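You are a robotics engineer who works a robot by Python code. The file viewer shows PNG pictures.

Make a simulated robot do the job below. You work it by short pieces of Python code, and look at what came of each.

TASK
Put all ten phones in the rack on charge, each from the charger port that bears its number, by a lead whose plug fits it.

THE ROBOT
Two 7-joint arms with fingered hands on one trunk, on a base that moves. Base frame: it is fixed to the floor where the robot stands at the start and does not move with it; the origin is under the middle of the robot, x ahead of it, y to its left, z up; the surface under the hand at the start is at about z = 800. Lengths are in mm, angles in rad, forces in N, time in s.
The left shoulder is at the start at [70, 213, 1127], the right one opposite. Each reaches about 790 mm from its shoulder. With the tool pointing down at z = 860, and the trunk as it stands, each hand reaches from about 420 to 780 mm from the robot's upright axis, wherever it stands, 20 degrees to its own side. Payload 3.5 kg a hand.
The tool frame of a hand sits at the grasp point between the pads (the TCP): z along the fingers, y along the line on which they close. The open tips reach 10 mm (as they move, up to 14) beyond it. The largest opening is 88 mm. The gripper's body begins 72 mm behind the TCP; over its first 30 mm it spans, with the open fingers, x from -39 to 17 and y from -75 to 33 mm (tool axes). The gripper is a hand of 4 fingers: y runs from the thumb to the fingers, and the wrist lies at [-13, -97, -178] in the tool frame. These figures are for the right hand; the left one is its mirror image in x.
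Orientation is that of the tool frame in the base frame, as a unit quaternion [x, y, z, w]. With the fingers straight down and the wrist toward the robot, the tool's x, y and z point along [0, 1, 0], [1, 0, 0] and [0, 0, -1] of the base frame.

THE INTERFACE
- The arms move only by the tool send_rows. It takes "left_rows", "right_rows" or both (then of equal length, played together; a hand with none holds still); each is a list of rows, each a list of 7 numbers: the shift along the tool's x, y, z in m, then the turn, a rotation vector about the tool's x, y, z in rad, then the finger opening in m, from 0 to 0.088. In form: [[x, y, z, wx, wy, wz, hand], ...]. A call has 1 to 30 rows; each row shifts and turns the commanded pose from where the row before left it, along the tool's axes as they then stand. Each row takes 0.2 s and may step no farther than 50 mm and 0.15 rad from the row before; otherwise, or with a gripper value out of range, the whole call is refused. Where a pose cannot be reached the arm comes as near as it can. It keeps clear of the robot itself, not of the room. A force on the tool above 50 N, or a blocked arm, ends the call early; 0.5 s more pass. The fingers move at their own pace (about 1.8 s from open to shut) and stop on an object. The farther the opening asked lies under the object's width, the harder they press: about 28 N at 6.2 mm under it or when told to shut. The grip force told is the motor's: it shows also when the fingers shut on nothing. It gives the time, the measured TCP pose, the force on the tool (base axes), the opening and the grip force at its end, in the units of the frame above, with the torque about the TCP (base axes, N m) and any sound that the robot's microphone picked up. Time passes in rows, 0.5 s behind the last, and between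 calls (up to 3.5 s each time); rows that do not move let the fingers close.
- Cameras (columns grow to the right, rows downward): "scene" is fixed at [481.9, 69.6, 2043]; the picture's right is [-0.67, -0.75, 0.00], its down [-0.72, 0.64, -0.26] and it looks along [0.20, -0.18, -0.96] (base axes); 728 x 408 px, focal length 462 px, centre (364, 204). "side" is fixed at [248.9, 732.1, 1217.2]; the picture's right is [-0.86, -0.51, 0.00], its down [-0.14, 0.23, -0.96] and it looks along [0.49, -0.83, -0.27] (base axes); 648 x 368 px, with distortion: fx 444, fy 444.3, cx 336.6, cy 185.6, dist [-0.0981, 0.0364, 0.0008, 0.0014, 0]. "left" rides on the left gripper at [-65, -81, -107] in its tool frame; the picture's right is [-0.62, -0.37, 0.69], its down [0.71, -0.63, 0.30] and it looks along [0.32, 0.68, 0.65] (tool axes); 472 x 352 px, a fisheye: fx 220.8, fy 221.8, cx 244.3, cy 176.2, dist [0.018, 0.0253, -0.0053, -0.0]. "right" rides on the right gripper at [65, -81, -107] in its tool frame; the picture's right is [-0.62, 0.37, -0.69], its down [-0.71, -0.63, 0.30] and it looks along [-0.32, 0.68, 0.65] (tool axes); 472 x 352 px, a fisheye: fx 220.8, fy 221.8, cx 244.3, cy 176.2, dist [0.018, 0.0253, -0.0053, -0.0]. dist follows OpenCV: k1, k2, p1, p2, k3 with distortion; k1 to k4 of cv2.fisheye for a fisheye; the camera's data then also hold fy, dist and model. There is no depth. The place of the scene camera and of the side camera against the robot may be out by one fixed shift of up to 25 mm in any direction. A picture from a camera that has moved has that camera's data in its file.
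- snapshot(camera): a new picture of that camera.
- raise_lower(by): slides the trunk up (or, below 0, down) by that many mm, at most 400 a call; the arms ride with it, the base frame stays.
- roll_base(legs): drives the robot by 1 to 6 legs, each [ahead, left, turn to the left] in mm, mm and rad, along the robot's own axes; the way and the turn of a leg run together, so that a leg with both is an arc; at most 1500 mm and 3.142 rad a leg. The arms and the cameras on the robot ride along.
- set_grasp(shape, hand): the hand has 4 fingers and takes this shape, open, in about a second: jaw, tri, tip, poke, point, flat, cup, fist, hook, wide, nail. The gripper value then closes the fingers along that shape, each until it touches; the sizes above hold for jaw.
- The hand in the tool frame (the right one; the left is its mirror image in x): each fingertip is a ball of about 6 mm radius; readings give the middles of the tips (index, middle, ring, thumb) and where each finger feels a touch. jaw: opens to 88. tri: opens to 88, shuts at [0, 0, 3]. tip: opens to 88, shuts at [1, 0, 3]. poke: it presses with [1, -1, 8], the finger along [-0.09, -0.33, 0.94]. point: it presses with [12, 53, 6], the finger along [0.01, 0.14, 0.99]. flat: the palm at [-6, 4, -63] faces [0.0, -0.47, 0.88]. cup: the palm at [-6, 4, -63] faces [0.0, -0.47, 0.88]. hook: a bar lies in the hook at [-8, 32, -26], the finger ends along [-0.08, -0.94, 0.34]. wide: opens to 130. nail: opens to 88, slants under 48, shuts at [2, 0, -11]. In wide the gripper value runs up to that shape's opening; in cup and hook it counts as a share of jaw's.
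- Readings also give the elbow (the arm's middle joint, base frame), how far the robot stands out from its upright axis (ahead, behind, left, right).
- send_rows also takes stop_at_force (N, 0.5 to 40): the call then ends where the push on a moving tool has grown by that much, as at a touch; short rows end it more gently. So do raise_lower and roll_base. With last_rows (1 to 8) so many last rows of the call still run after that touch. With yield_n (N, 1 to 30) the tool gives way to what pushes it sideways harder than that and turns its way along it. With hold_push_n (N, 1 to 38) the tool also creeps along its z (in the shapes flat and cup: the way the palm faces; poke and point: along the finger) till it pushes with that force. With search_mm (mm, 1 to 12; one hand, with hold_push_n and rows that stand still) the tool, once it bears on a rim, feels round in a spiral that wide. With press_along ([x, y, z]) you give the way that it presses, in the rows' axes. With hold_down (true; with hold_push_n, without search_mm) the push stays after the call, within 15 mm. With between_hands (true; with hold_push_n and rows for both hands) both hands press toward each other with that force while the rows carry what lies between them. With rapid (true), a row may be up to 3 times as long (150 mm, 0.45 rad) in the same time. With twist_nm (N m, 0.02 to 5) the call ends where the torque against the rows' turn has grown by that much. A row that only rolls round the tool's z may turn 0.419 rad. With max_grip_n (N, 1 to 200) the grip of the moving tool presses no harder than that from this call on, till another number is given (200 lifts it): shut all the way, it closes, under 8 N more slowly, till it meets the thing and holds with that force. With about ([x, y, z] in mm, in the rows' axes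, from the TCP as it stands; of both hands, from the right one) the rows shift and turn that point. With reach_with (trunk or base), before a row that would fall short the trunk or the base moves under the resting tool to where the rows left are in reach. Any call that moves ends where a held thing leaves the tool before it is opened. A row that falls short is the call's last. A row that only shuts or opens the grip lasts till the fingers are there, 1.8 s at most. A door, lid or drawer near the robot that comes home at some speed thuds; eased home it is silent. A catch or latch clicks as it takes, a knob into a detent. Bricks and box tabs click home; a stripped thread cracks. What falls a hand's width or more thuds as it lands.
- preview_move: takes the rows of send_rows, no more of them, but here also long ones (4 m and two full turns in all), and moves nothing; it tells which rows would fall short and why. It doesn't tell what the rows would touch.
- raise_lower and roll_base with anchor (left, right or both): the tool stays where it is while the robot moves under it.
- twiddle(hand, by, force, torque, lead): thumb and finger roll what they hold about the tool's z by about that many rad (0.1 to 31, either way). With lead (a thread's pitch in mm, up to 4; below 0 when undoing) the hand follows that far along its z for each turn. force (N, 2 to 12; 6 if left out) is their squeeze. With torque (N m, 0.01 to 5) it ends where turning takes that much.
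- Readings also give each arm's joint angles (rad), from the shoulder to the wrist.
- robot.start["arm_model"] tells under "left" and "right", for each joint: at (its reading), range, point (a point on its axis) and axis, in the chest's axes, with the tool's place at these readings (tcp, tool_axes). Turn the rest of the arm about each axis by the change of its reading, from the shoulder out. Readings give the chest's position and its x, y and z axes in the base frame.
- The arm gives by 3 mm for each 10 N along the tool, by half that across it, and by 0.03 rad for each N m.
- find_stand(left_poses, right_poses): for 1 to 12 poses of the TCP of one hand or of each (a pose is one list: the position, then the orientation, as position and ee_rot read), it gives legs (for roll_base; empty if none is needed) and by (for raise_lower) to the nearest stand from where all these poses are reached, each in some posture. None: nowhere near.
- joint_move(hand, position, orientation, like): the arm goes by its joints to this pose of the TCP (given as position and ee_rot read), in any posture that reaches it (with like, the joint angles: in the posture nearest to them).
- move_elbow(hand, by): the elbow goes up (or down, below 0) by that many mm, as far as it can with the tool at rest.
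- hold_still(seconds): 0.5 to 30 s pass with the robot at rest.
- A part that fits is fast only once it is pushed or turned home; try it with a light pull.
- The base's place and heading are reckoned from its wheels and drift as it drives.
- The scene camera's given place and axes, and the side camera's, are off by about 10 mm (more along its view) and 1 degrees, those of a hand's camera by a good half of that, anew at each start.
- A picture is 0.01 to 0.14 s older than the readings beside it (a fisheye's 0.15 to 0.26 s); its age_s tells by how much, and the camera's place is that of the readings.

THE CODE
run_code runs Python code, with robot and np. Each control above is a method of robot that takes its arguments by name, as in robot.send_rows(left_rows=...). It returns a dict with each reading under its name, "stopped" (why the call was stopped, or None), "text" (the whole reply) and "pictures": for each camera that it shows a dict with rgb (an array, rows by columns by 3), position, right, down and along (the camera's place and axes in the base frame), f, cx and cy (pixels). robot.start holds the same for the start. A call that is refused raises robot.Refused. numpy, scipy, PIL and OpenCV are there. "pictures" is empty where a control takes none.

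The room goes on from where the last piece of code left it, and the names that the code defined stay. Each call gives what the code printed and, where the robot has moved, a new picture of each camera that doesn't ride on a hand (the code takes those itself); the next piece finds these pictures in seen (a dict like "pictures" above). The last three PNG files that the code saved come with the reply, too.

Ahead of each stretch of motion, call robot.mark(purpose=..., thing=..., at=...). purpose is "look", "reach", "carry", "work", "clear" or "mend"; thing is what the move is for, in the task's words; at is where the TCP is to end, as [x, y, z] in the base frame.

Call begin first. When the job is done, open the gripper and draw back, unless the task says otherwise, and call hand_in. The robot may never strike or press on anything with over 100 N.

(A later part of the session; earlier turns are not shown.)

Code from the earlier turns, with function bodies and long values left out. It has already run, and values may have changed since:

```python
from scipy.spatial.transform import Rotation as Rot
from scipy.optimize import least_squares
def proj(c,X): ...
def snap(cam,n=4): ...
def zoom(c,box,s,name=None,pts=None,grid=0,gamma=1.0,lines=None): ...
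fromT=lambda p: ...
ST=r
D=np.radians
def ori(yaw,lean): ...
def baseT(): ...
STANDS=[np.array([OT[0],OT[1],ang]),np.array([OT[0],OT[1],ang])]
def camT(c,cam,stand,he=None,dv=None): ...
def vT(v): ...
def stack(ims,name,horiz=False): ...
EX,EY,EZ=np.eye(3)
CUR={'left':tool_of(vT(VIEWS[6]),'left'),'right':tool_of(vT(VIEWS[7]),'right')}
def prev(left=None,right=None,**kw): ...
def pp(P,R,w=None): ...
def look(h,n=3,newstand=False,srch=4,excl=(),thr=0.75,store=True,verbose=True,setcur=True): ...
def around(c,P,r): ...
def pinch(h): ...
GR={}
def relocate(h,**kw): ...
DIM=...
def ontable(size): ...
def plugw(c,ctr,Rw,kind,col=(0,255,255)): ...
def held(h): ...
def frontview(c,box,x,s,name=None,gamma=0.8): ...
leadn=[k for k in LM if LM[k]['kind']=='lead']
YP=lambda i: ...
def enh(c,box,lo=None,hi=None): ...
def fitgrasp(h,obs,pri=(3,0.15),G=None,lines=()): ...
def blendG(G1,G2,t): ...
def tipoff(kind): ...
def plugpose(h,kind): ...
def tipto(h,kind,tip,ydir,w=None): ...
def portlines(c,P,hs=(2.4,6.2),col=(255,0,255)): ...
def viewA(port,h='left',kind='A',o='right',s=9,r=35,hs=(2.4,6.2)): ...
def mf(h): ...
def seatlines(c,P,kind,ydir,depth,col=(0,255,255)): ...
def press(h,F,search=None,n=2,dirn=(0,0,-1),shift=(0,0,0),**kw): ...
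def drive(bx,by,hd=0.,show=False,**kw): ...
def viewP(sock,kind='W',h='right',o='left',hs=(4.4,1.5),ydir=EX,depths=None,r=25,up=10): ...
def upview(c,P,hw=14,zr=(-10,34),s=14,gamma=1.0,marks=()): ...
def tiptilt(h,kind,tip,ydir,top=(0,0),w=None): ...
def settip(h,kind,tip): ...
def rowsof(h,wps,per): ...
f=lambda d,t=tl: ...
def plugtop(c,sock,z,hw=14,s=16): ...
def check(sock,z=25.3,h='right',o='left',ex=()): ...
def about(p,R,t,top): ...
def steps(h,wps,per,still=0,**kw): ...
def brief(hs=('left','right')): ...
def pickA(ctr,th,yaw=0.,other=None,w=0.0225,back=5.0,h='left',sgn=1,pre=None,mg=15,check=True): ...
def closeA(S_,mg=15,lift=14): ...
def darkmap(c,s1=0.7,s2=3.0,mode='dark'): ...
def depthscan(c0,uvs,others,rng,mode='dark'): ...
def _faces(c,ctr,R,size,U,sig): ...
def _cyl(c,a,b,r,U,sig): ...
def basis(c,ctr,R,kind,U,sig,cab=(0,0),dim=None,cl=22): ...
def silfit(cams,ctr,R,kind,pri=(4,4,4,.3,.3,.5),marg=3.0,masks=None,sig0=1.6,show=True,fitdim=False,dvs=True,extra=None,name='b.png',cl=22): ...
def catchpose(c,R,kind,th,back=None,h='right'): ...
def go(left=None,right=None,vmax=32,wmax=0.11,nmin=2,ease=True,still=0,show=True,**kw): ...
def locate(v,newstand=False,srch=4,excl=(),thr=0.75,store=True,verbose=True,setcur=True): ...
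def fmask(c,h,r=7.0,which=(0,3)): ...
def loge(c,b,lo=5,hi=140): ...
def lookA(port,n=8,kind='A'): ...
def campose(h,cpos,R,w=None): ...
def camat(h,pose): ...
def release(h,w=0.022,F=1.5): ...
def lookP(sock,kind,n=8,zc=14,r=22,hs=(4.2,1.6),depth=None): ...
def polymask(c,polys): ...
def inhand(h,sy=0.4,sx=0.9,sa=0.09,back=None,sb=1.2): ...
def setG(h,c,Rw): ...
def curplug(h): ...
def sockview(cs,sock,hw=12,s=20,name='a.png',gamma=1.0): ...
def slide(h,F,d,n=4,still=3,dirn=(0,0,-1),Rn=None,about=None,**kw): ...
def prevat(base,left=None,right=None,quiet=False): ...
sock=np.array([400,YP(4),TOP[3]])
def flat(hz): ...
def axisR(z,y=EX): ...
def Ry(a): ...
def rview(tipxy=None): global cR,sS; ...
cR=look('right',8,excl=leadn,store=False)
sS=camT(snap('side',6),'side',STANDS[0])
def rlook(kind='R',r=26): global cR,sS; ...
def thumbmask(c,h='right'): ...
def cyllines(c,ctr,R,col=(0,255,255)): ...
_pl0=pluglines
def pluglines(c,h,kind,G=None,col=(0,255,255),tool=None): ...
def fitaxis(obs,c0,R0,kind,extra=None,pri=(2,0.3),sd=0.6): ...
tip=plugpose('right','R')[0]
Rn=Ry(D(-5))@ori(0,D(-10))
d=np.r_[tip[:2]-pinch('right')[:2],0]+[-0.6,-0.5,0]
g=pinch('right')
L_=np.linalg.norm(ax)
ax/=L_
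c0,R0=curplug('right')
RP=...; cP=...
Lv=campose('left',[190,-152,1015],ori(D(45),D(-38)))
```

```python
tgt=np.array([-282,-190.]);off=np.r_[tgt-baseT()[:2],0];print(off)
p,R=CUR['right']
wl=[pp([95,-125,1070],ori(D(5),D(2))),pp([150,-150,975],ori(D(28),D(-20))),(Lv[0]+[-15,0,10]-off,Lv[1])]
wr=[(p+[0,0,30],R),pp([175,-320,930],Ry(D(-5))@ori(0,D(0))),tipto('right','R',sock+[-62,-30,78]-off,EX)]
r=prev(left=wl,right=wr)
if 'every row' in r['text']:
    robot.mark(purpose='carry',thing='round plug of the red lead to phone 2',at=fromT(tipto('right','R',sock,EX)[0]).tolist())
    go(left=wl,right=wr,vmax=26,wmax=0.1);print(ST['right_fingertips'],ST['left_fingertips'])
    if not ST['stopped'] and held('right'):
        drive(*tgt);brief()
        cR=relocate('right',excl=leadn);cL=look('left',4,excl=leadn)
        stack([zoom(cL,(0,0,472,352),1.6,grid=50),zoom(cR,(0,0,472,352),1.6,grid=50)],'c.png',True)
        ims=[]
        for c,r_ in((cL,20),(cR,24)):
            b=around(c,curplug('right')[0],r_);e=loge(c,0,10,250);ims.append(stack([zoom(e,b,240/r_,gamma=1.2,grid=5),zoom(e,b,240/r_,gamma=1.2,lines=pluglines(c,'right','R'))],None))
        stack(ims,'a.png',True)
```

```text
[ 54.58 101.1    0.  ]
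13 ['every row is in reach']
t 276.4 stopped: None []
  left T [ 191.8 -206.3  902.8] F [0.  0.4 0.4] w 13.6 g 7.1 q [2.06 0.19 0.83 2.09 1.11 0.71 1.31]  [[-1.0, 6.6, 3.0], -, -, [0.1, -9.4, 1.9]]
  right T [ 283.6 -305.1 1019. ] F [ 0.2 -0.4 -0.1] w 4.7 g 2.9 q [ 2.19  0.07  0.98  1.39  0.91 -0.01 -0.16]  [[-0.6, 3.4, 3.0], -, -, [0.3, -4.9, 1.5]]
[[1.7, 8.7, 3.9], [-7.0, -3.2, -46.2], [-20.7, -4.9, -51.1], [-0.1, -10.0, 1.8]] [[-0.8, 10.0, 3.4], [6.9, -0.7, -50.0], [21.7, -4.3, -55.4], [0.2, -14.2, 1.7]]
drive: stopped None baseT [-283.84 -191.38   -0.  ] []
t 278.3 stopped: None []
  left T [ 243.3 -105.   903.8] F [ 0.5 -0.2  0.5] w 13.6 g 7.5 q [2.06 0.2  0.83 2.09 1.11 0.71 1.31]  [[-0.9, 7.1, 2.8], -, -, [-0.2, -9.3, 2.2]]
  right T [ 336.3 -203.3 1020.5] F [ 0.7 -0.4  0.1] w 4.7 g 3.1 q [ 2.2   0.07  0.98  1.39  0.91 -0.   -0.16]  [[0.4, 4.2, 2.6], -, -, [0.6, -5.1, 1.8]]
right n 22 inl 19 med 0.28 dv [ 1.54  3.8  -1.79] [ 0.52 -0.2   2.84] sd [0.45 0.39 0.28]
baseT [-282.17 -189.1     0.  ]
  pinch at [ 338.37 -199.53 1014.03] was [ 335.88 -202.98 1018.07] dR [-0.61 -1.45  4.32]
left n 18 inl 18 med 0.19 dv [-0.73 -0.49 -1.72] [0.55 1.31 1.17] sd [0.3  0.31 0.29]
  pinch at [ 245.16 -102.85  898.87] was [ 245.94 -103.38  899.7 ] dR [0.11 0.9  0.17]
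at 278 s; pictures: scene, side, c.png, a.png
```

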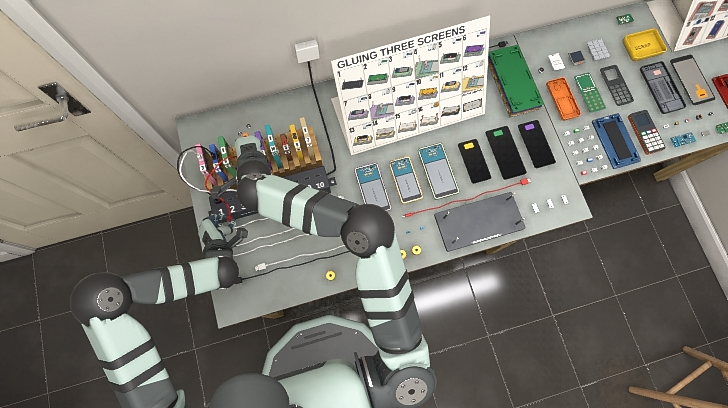

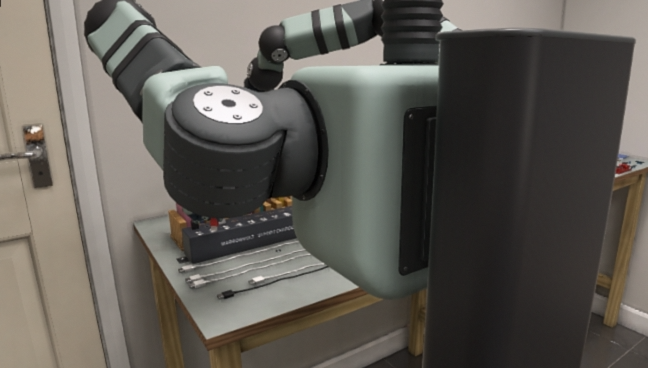

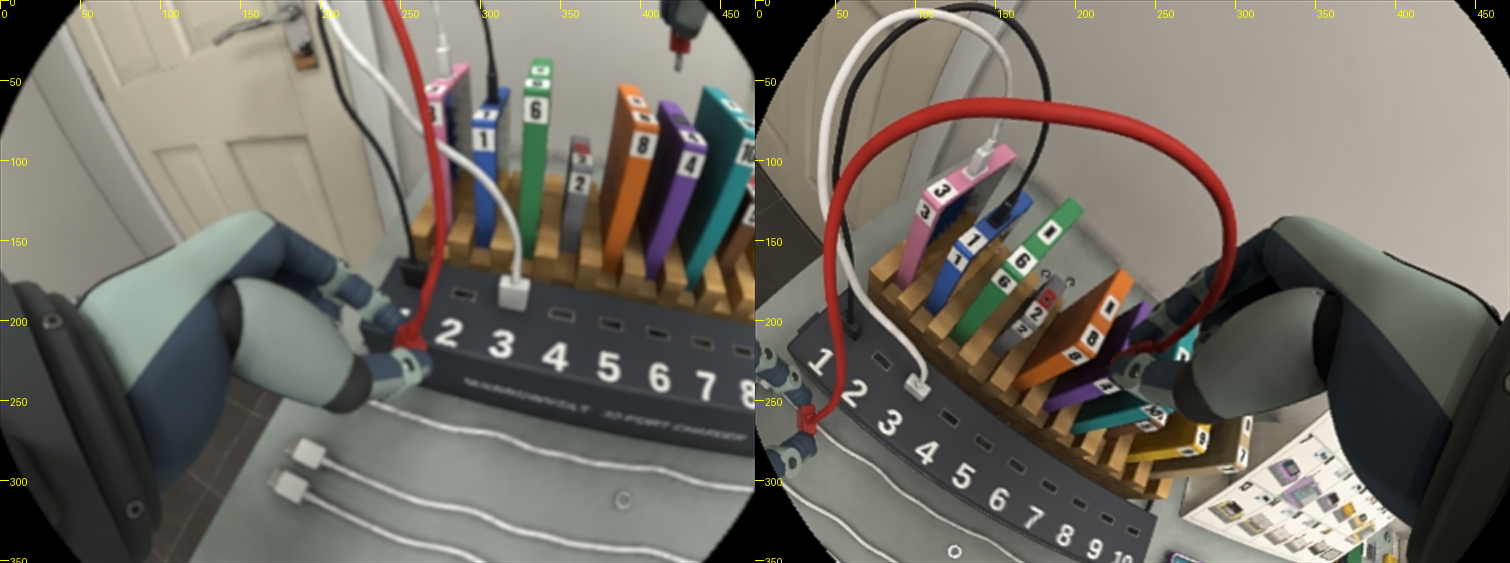

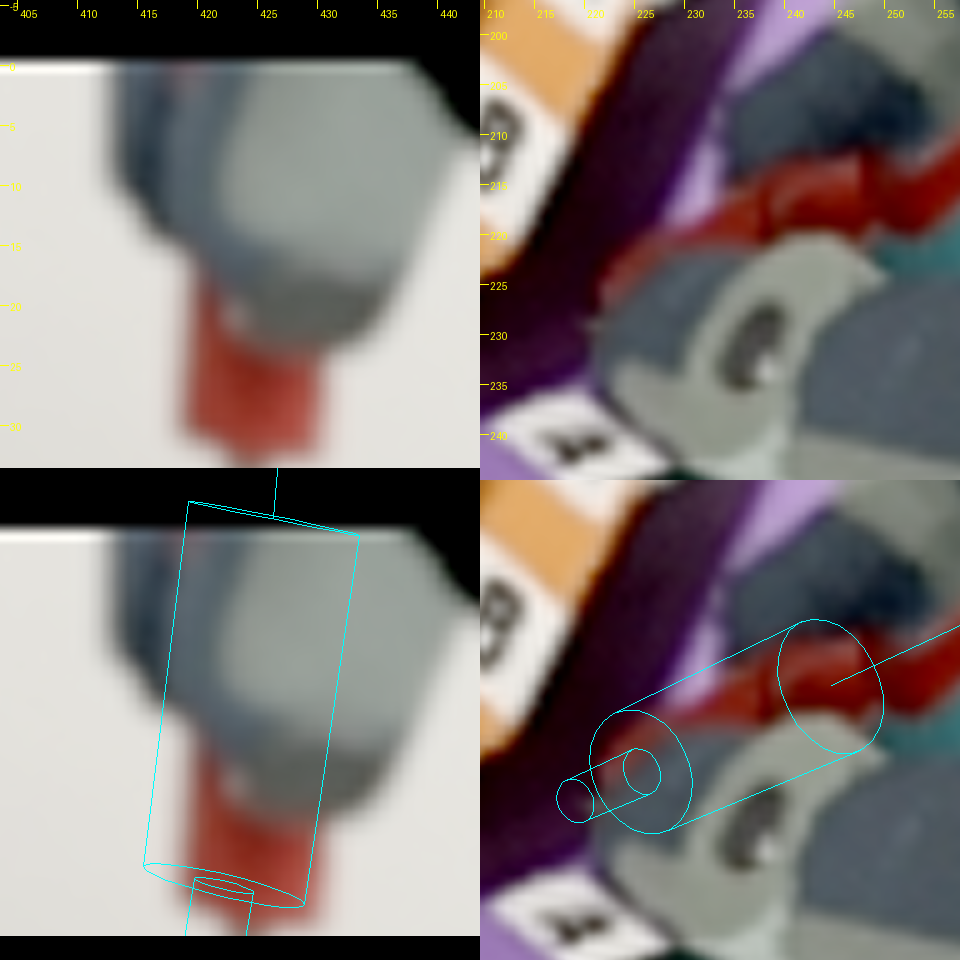

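```python
DIM['R']=((7.9,7.9,20),(3,3,8))
cL=look('left',8,excl=leadn,store=False,verbose=False);cR=look('right',8,excl=leadn,store=False,verbose=False)
c0,R0=curplug('right')
m=polymask(cL,[[(400,0),(460,0),(460,26),(432,26),(422,25),(418,18),(400,18)]])
cP,RP=silfit([(cL,1)],c0+[0,-1,-1],R0,'R',pri=(2,2,2,.15,.2,.01),masks=[m],fitdim=True,extra=lambda c,R:list(inhand('right',sx=0.6,sy=0.5,sa=0.06)(c,R))+list((proj(cR,c-R[:,2]*10)[0]-[243.5,217.5])/0.8))
print('pinch in plug',RP.T@(pinch('right')-cP),'axis in tool',CUR['right'][1].T@RP[:,2])
setG('right',cP,RP)
ims=[]
for c,r_,o in((cL,20,6),(cR,24,0)):
    b=around(c,cP+RP[:,2]*o,r_);e=loge(c,0,10,250);ims.append(zoom(e,b,240/r_,gamma=1.2,lines=pluglines(c,'right','R'),grid=5))
stack(ims,'a.png',True);sockview([cL,cR],sock,name='c.png')
```

```text
ctr [ 338.55 -200.56 1010.42] axis [ 0.03 -0.1  -0.99] width dir [1.   0.01 0.03] 
 q [0.11 0.36 0.54] [-1.49 -5.42  0.05] sd [0.17 0.42 0.27] [1.61 0.65 0.57] dim [ 8.04  7.9  20.11] px [-0.03 -0.01] cost 34.6
pinch in plug [ 0.75 -0.14 -3.47] axis in tool [-0.17 -0.06  0.98]
at 278 s; pictures: b.png, a.png, c.png
```

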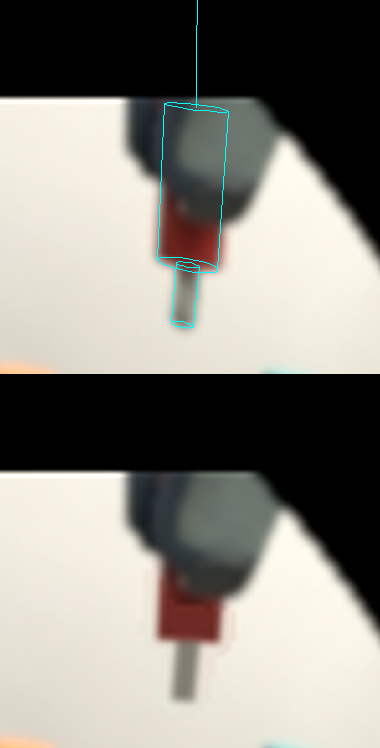

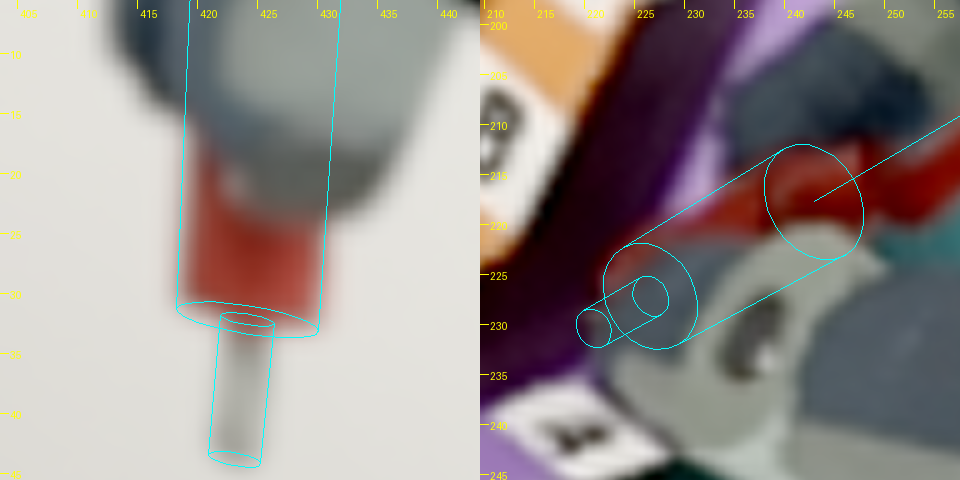

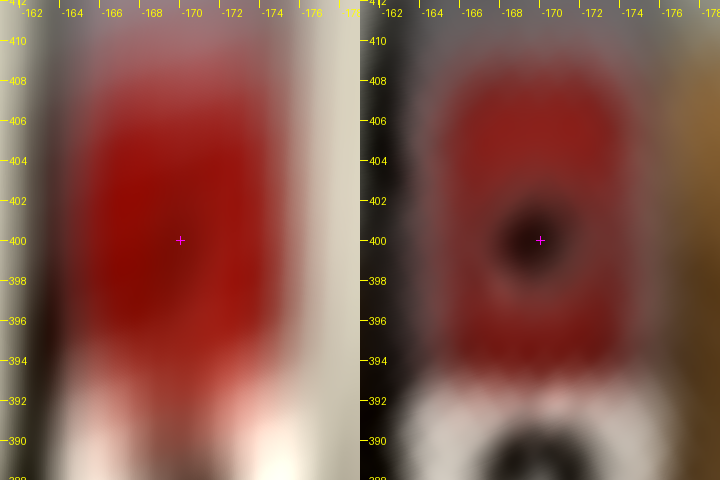

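```python
wr=[tipto('right','R',sock+[-20,-3,66],EX),tipto('right','R',sock+[-3,0,45],EX),tipto('right','R',sock+[0,0,14],EX)]
r=prev(right=wr+[tipto('right','R',sock+[0,0,0],EX)])
if 'every row' in r['text']:
    go(right=wr,vmax=18,stop_at_force=None) if False else go(right=wr,vmax=18)
    look('right',4,excl=leadn,store=False)
    steps('right',[tipto('right','R',sock+[0,0,4],EX)],[3],stop_at_force=2.0)
    c1,c2=lookP(sock,'R',n=10,zc=10,r=18,hs=(1.8,1.8))
    stack([zoom(c1,(300,0,440,150),5,grid=20),zoom(c2,(170,130,350,280),5,grid=20)],'c.png',True)
```

```text
6 ['every row is in reach']
t 280.3 stopped: None []
  right T [ 401.6 -170.1  962.8] F [ 0.2 -0.8  0.3] w 4.7 g 3.2 q [ 1.95 -0.09  0.89  0.94  0.74 -0.12 -0.26]  [[0.1, 4.0, 3.3], -, -, [-0.4, -5.1, 1.6]]
right n 14 inl 10 med 0.38 dv [-0.8  -1.56  1.19] [-0.09 -1.3  -2.15] sd [0.29 0.26 0.33]
  pinch at [ 400.35 -169.64  957.73] was [ 399.86 -169.27  955.37] dR [-1.63 -0.5   0.93]
t 281.4 stopped None [] cmd [ -0.49   0.35 -12.36] read [ -1.79   0.44 -13.  ] F [ 0.31 -0.63 -0.7 ] g 2.9 right_touch: [[0.4, 3.9, 2.8], -, -, [0.2, -5.8, 1.6]]
tip-sock [-0.98 -0.59  2.48] axis [-0.  0. -1.] tips [1.7, 8.7, 3.9] [-0.1, -10.0, 1.8] nlm 17 12
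at 281 s; pictures: scene, side, a.png, c.png
```

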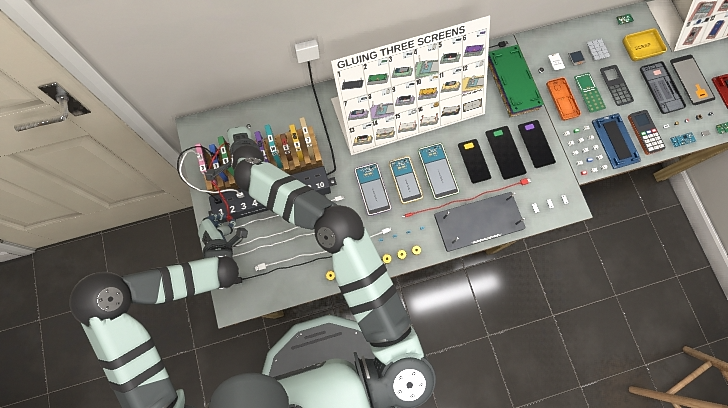

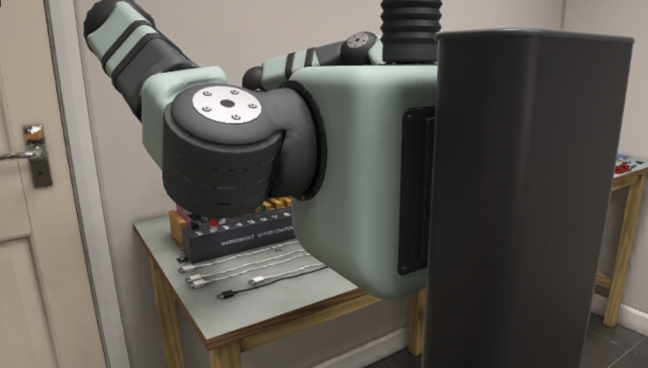

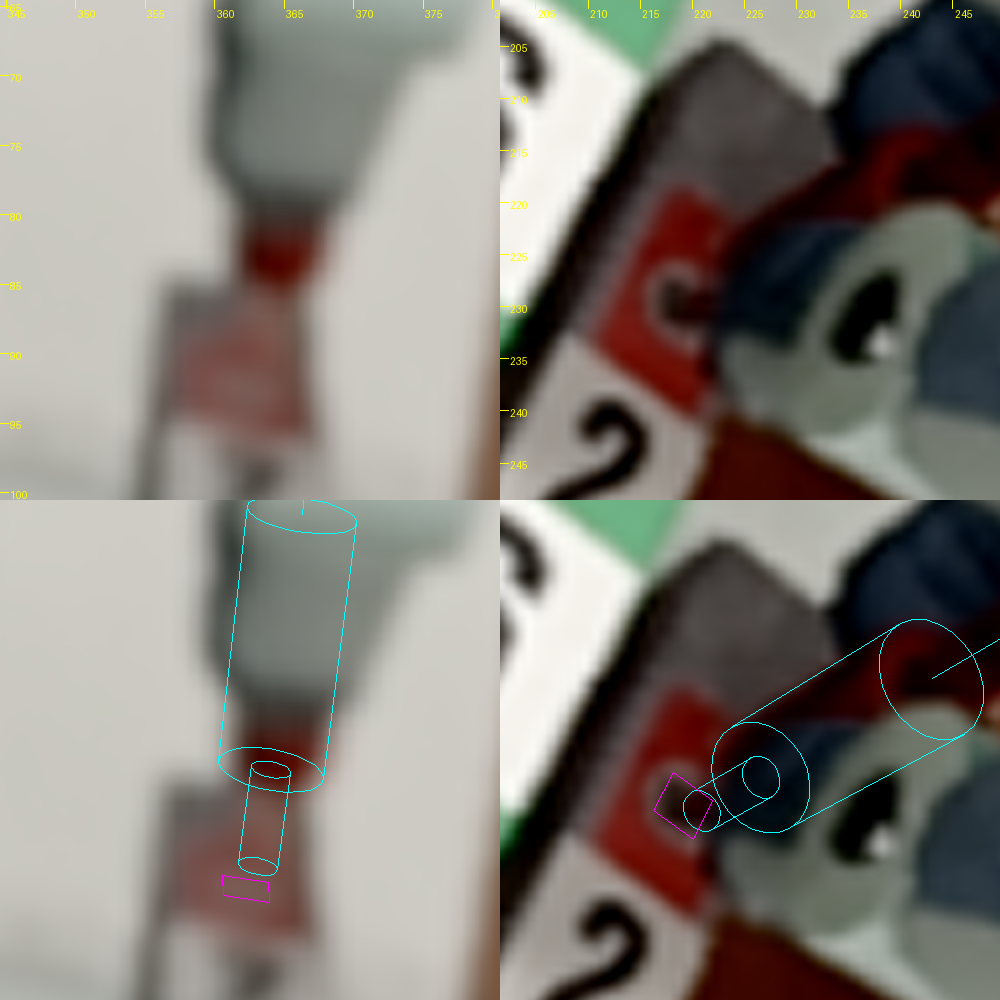

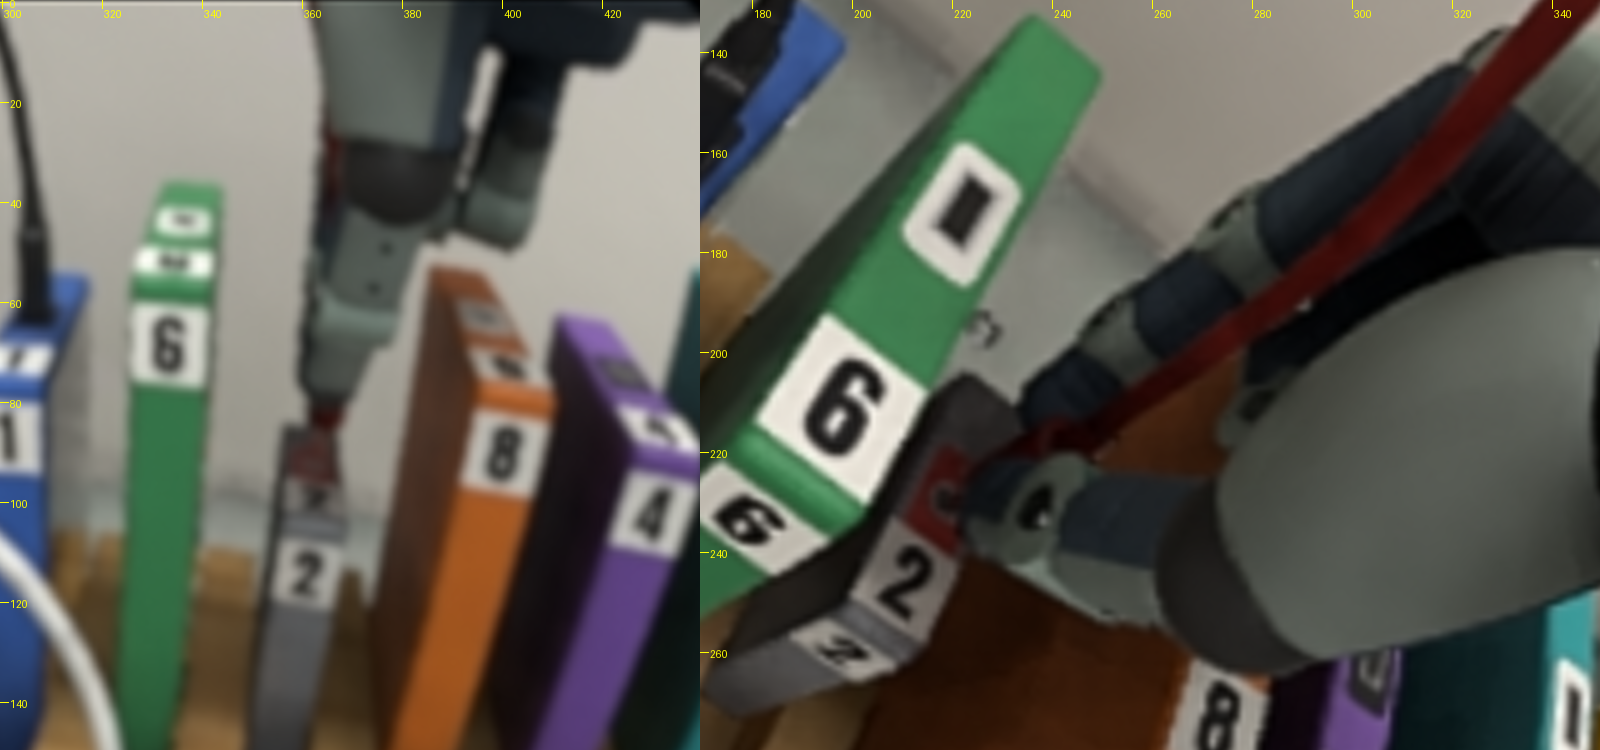

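```python
t,_=plugpose('right','R');settip('right','R',t+[0,-0.6,0])
robot.mark(purpose='work',thing='round plug of the red lead into phone 2',at=fromT(tipto('right','R',sock+[0,0,-8],EX)[0]).tolist())
steps('right',[tipto('right','R',sock+[0,0,2.0],EX),tipto('right','R',sock+[0,0,1.8],EX),tipto('right','R',sock+[0,0,-4],EX)],[1,1,5],stop_at_force=1.8)
c1,c2=lookP(sock,'R',n=10,zc=8,r=16,hs=(1.8,1.8))
```

```text
t 283.6 stopped stopped in row 7 (right hand): the force [] cmd [ 0.94  1.21 -6.48] read [ 0.22  2.68 -4.6 ] F [ 0.81 -0.94  0.3 ] g 3.5 right_touch: [[-0.3, 3.0, 2.1], -, -, [-0.8, -4.4, 3.3]]
tip-sock [-0.21  0.6  -1.97] axis [-0.  0. -1.] tips [0.1, 6.8, 2.6] [0.0, -10.1, 3.1] nlm 18 12
at 284 s; pictures: scene, side, a.png
```

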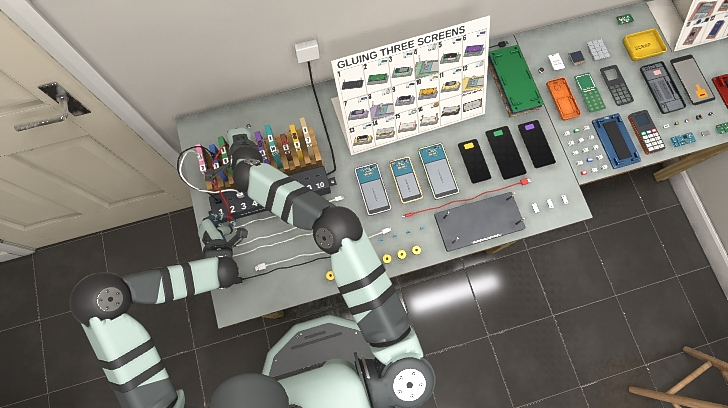

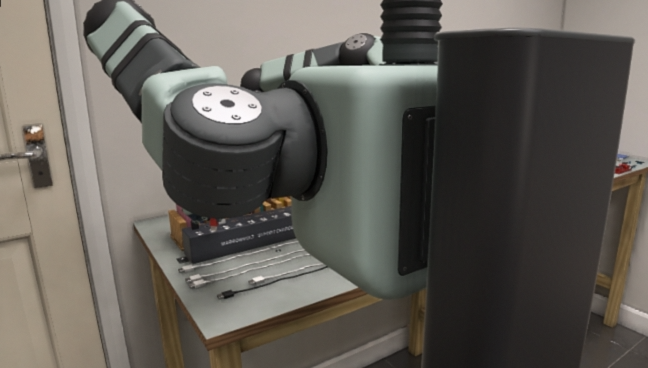

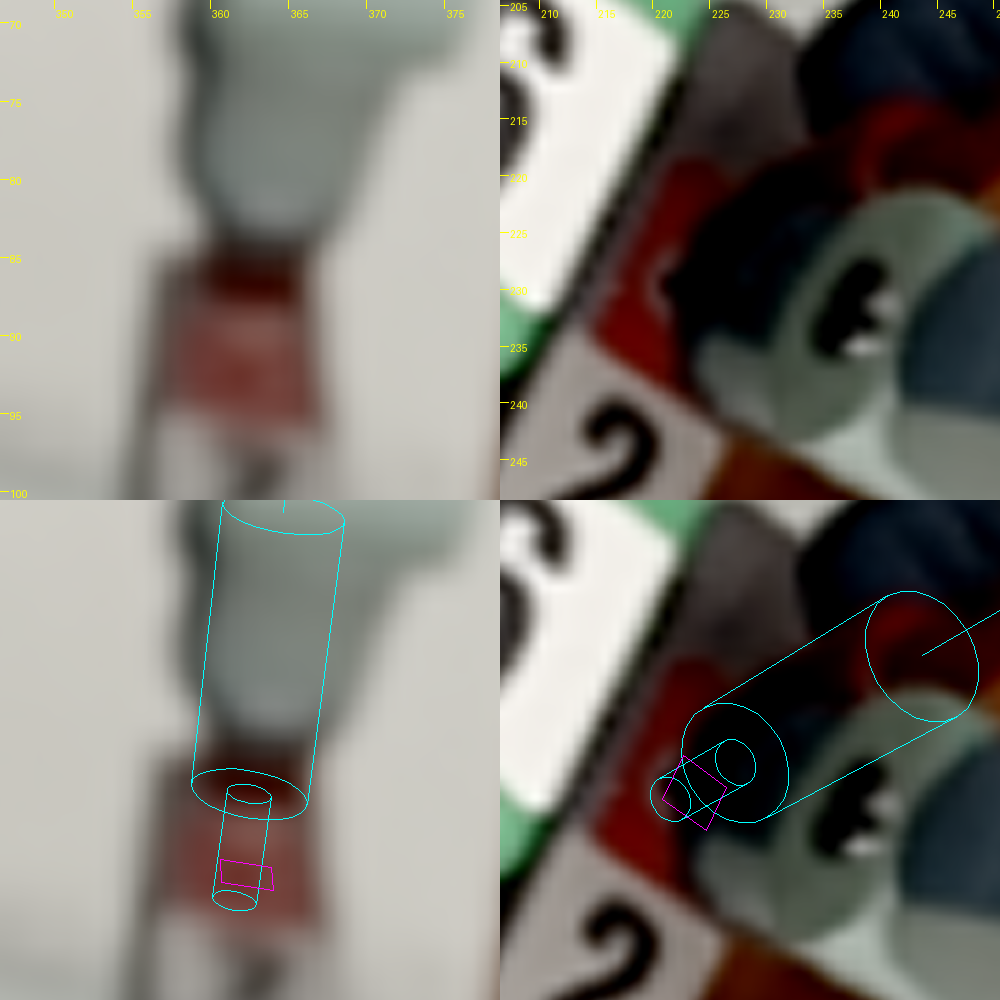

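```python
press('right',4,n=3,shift=(0.3,-0.5,0))
p,R=CUR['right'];c0,R0=curplug('right');Rn=Rot.from_rotvec([D(-16),0,0]).as_matrix()@R;print(Rn[:,2])
r=slide('right',4,(0,0,0),n=8,still=2,Rn=Rn);print(ST['right_fingertips'])
setG('right',pinch('right')+[0,0,-3.0],axisR([0,0,-1]))
c1,c2=lookP(sock,'R',n=10,zc=8,r=16,hs=(1.8,1.8),depth=2)
stack([zoom(c1,(300,0,440,150),5,grid=20),zoom(c2,(170,130,350,280),5,grid=20,gamma=0.6)],'c.png',True)
```

```text
t 284.7 stopped: None []
  right T [ 399.4 -168.6  943.5] F [-0.1 -0.1  2.5] w 4.0 g 5.6 q [ 1.92 -0.09  0.88  0.94  0.73 -0.09 -0.25]  [[0.5, 3.9, 2.7], -, -, [-0.4, -4.8, 2.0]]
moved [-0.62 -1.66 -1.7 ] meanF [-0.12 -0.09  2.5 ] right_touch: [[0.5, 3.9, 2.7], -, -, [-0.4, -4.8, 2.0]]
[ 0.06 -0.1  -0.99]
t 287.0 stopped: None []
  right T [ 401.4 -167.2  942.8] F [-0.4  0.9  3.1] w 5.2 g 6.8 q [ 1.86 -0.38  0.66  0.59  0.89 -0.28 -0.36]  [[1.0, 3.7, 3.1], -, -, [-0.6, -4.8, 2.4]]
moved [ 2.01  1.35 -0.7 ] meanF [-0.39  0.91  3.1 ]
[[1.9, 7.4, 3.4], [-7.0, -0.1, -49.6], [-20.8, -2.4, -55.4], [0.1, -10.0, 2.3]]
tip-sock [ 0.36  2.78 -4.09] axis [ 0. -0. -1.] tips [1.9, 7.4, 3.4] [0.1, -10.0, 2.3] nlm 15 10
at 287 s; pictures: scene, side, a.png, c.png
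```

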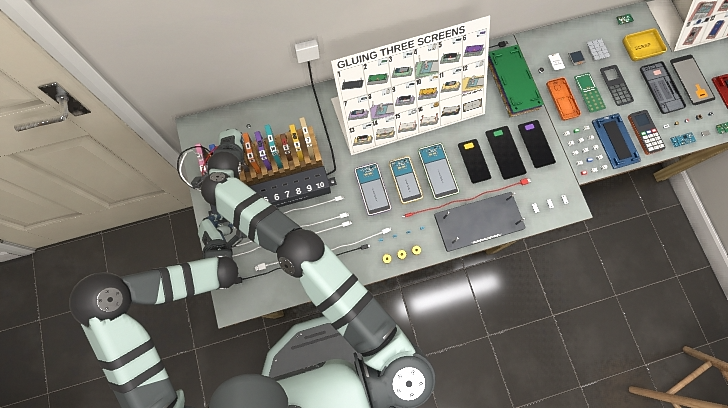

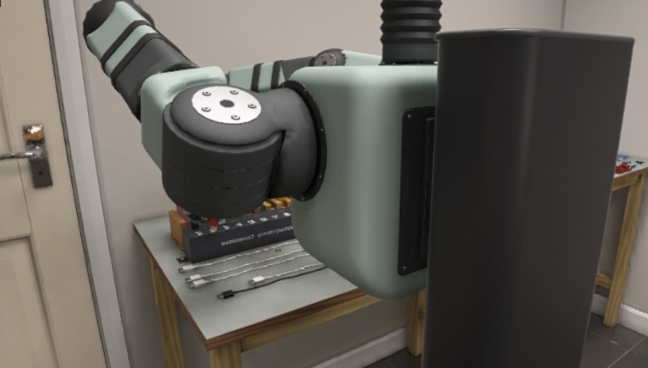

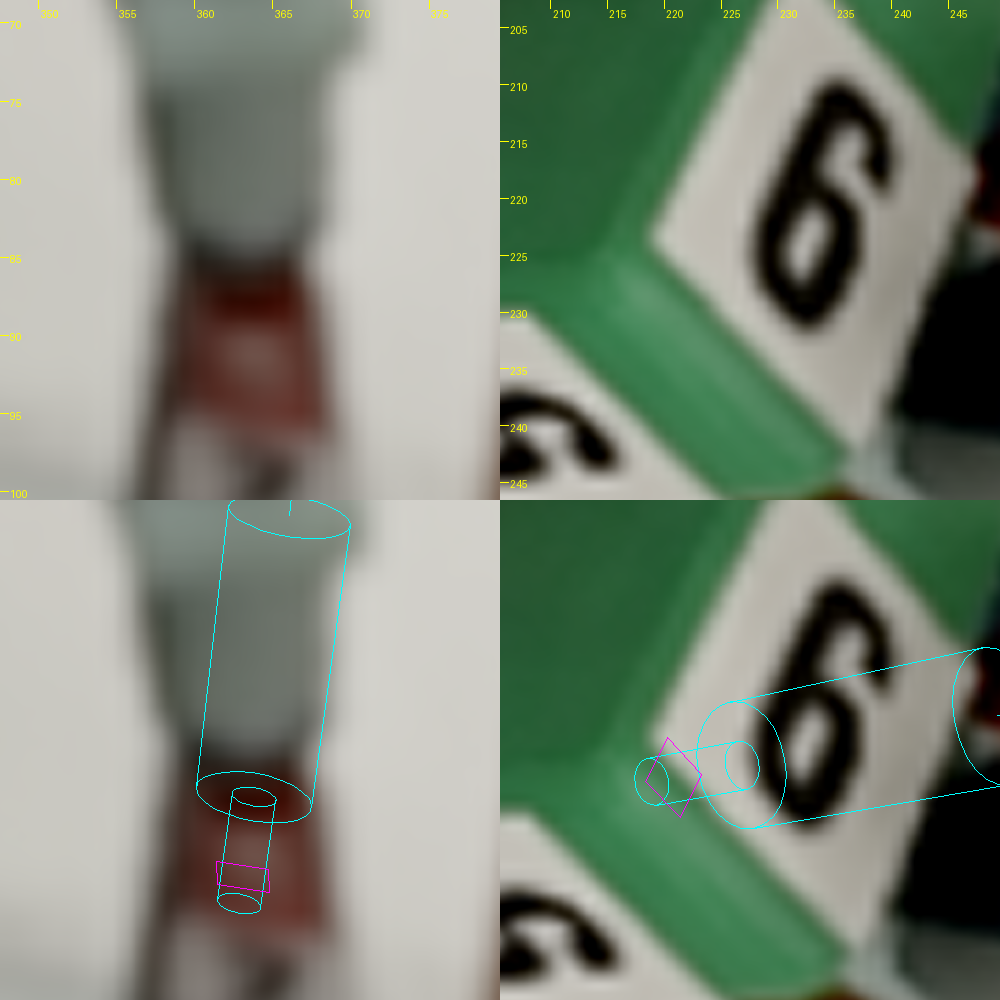

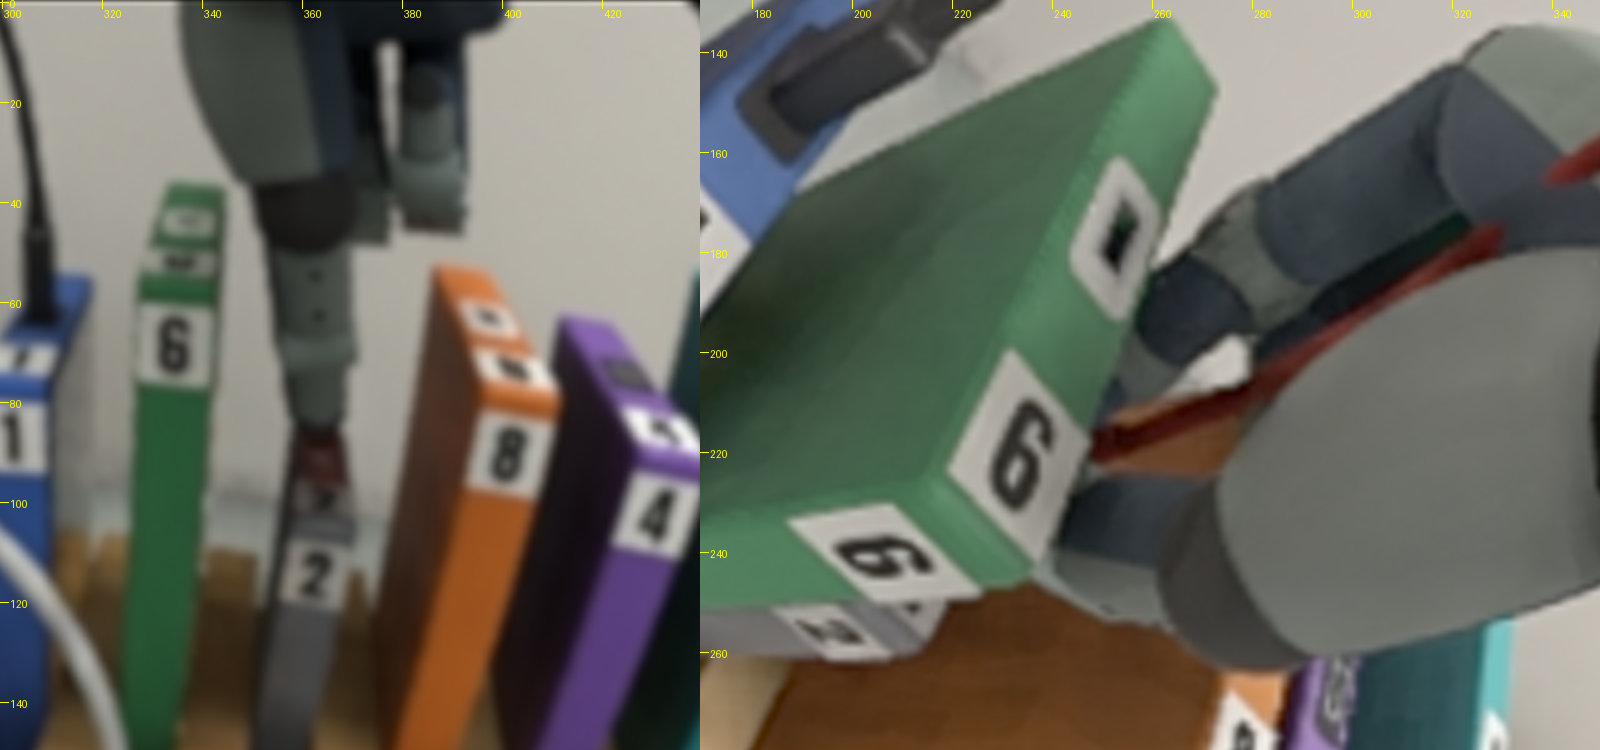

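```python
r=slide('right',4,(-0.3,-2.4,0),n=2,still=2,max_grip_n=11);print(ST['right_fingertips'])
r=press('right',14,n=9);print(ST['right_fingertips'])
c1,c2=lookP(sock,'R',n=10,zc=8,r=16,hs=(1.8,1.8),depth=7.5)
stack([zoom(c1,(300,0,440,150),5,grid=20),zoom(c2,(170,130,350,280),5,grid=20,gamma=0.6)],'c.png',True)
```

```text
t 288.4 stopped: stopped in row 4 (right hand): the held thing left the tool; the commanded pose is now the measured one []
  right T [ 399.8 -167.8  941.2] F [-1.   0.8  0.7] w 0.0 g 9.0 q [ 1.87 -0.36  0.68  0.63  0.89 -0.26 -0.36]  [[-0.8, 2.4, 3.1], -, -, -]
moved [-1.61 -0.58 -1.6 ] meanF [-0.99  0.8   0.73]
[[3.1, 0.7, 3.2], [-6.9, -4.1, -40.7], [-20.8, -5.7, -45.9], [-0.7, -9.1, 2.1]]
t 290.5 stopped: None []
  right T [ 399.7 -170.   932. ] F [-1.5 -0.1  8. ] w 0.0 g 11.4 q [ 1.84 -0.36  0.66  0.62  0.87 -0.24 -0.35]  [-, -, -, [-2.1, -0.4, -2.4]]
moved [-0.13 -2.19 -9.2 ] meanF [-1.54 -0.06  7.97] right_touch: [-, -, -, [-2.1, -0.4, -2.4]]
[[2.7, -5.9, 0.3], [-7.4, -0.9, -48.4], [-21.7, -3.6, -54.6], [-6.2, 0.4, 2.1]]
tip-sock [ -0.15  -1.37 -15.46] axis [ 0.01 -0.   -1.  ] tips [2.7, -5.9, 0.3] [-6.2, 0.4, 2.1] nlm 15 9
at 291 s; pictures: scene, side, a.png, c.png
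```

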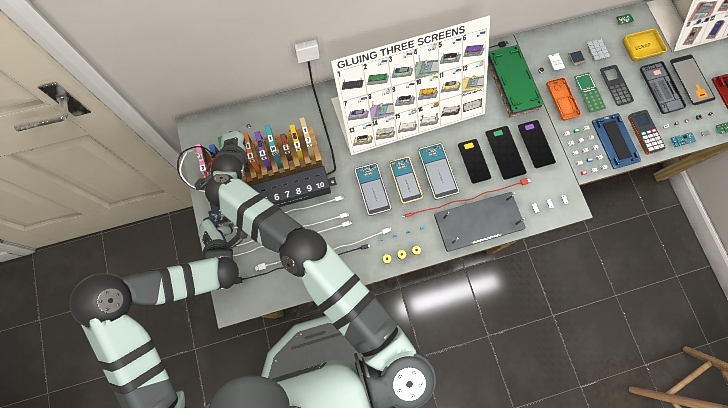

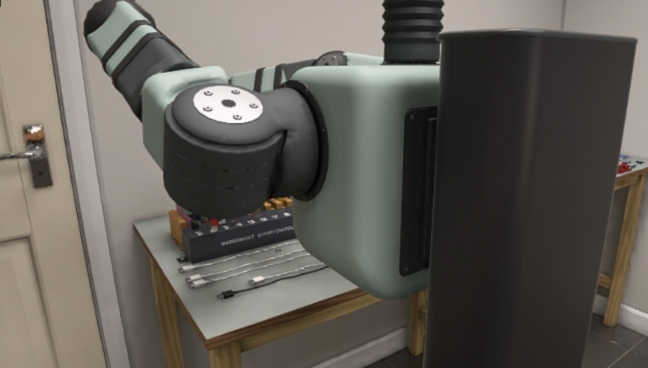

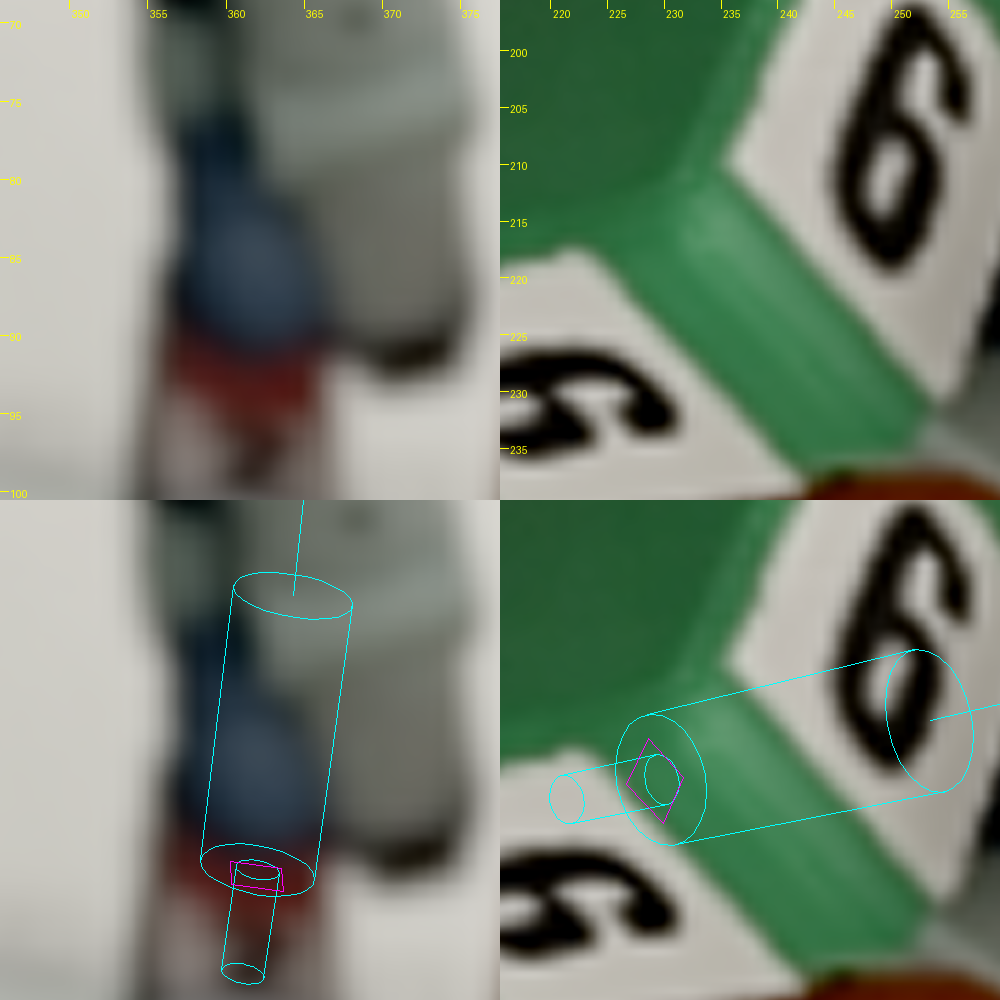

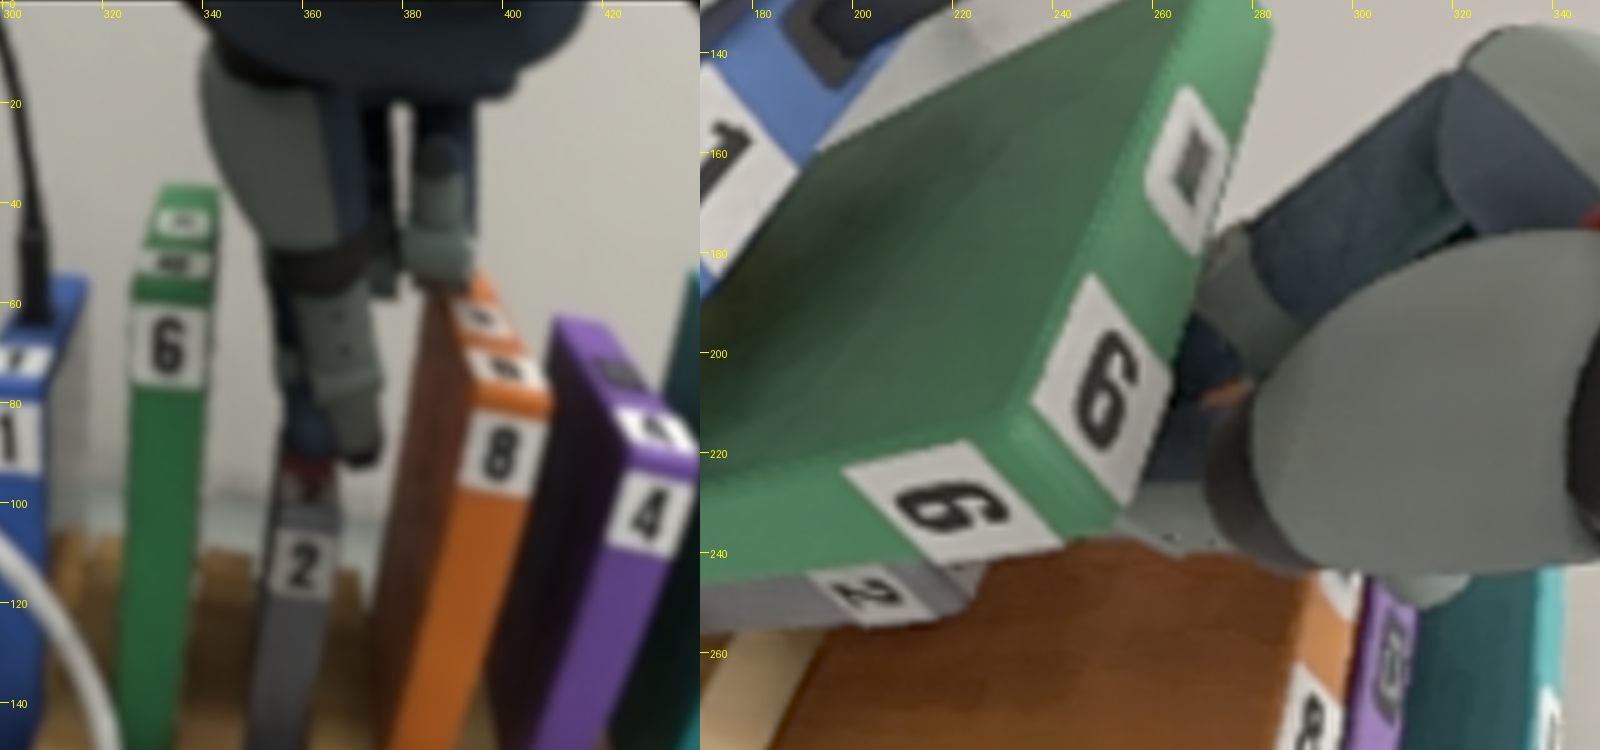

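```python
sC=camT(snap('scene',6),'scene',STANDS[0])
stack([zoom(c1,(150,0,472,250),2.6,grid=50),zoom(c2,(100,0,472,300),2.17,grid=50,gamma=0.7)],'a.png',True)
zoom(sC,(170,110,300,240),7,'b.png',grid=10)
```

```text
at 291 s; pictures: a.png, b.png
```

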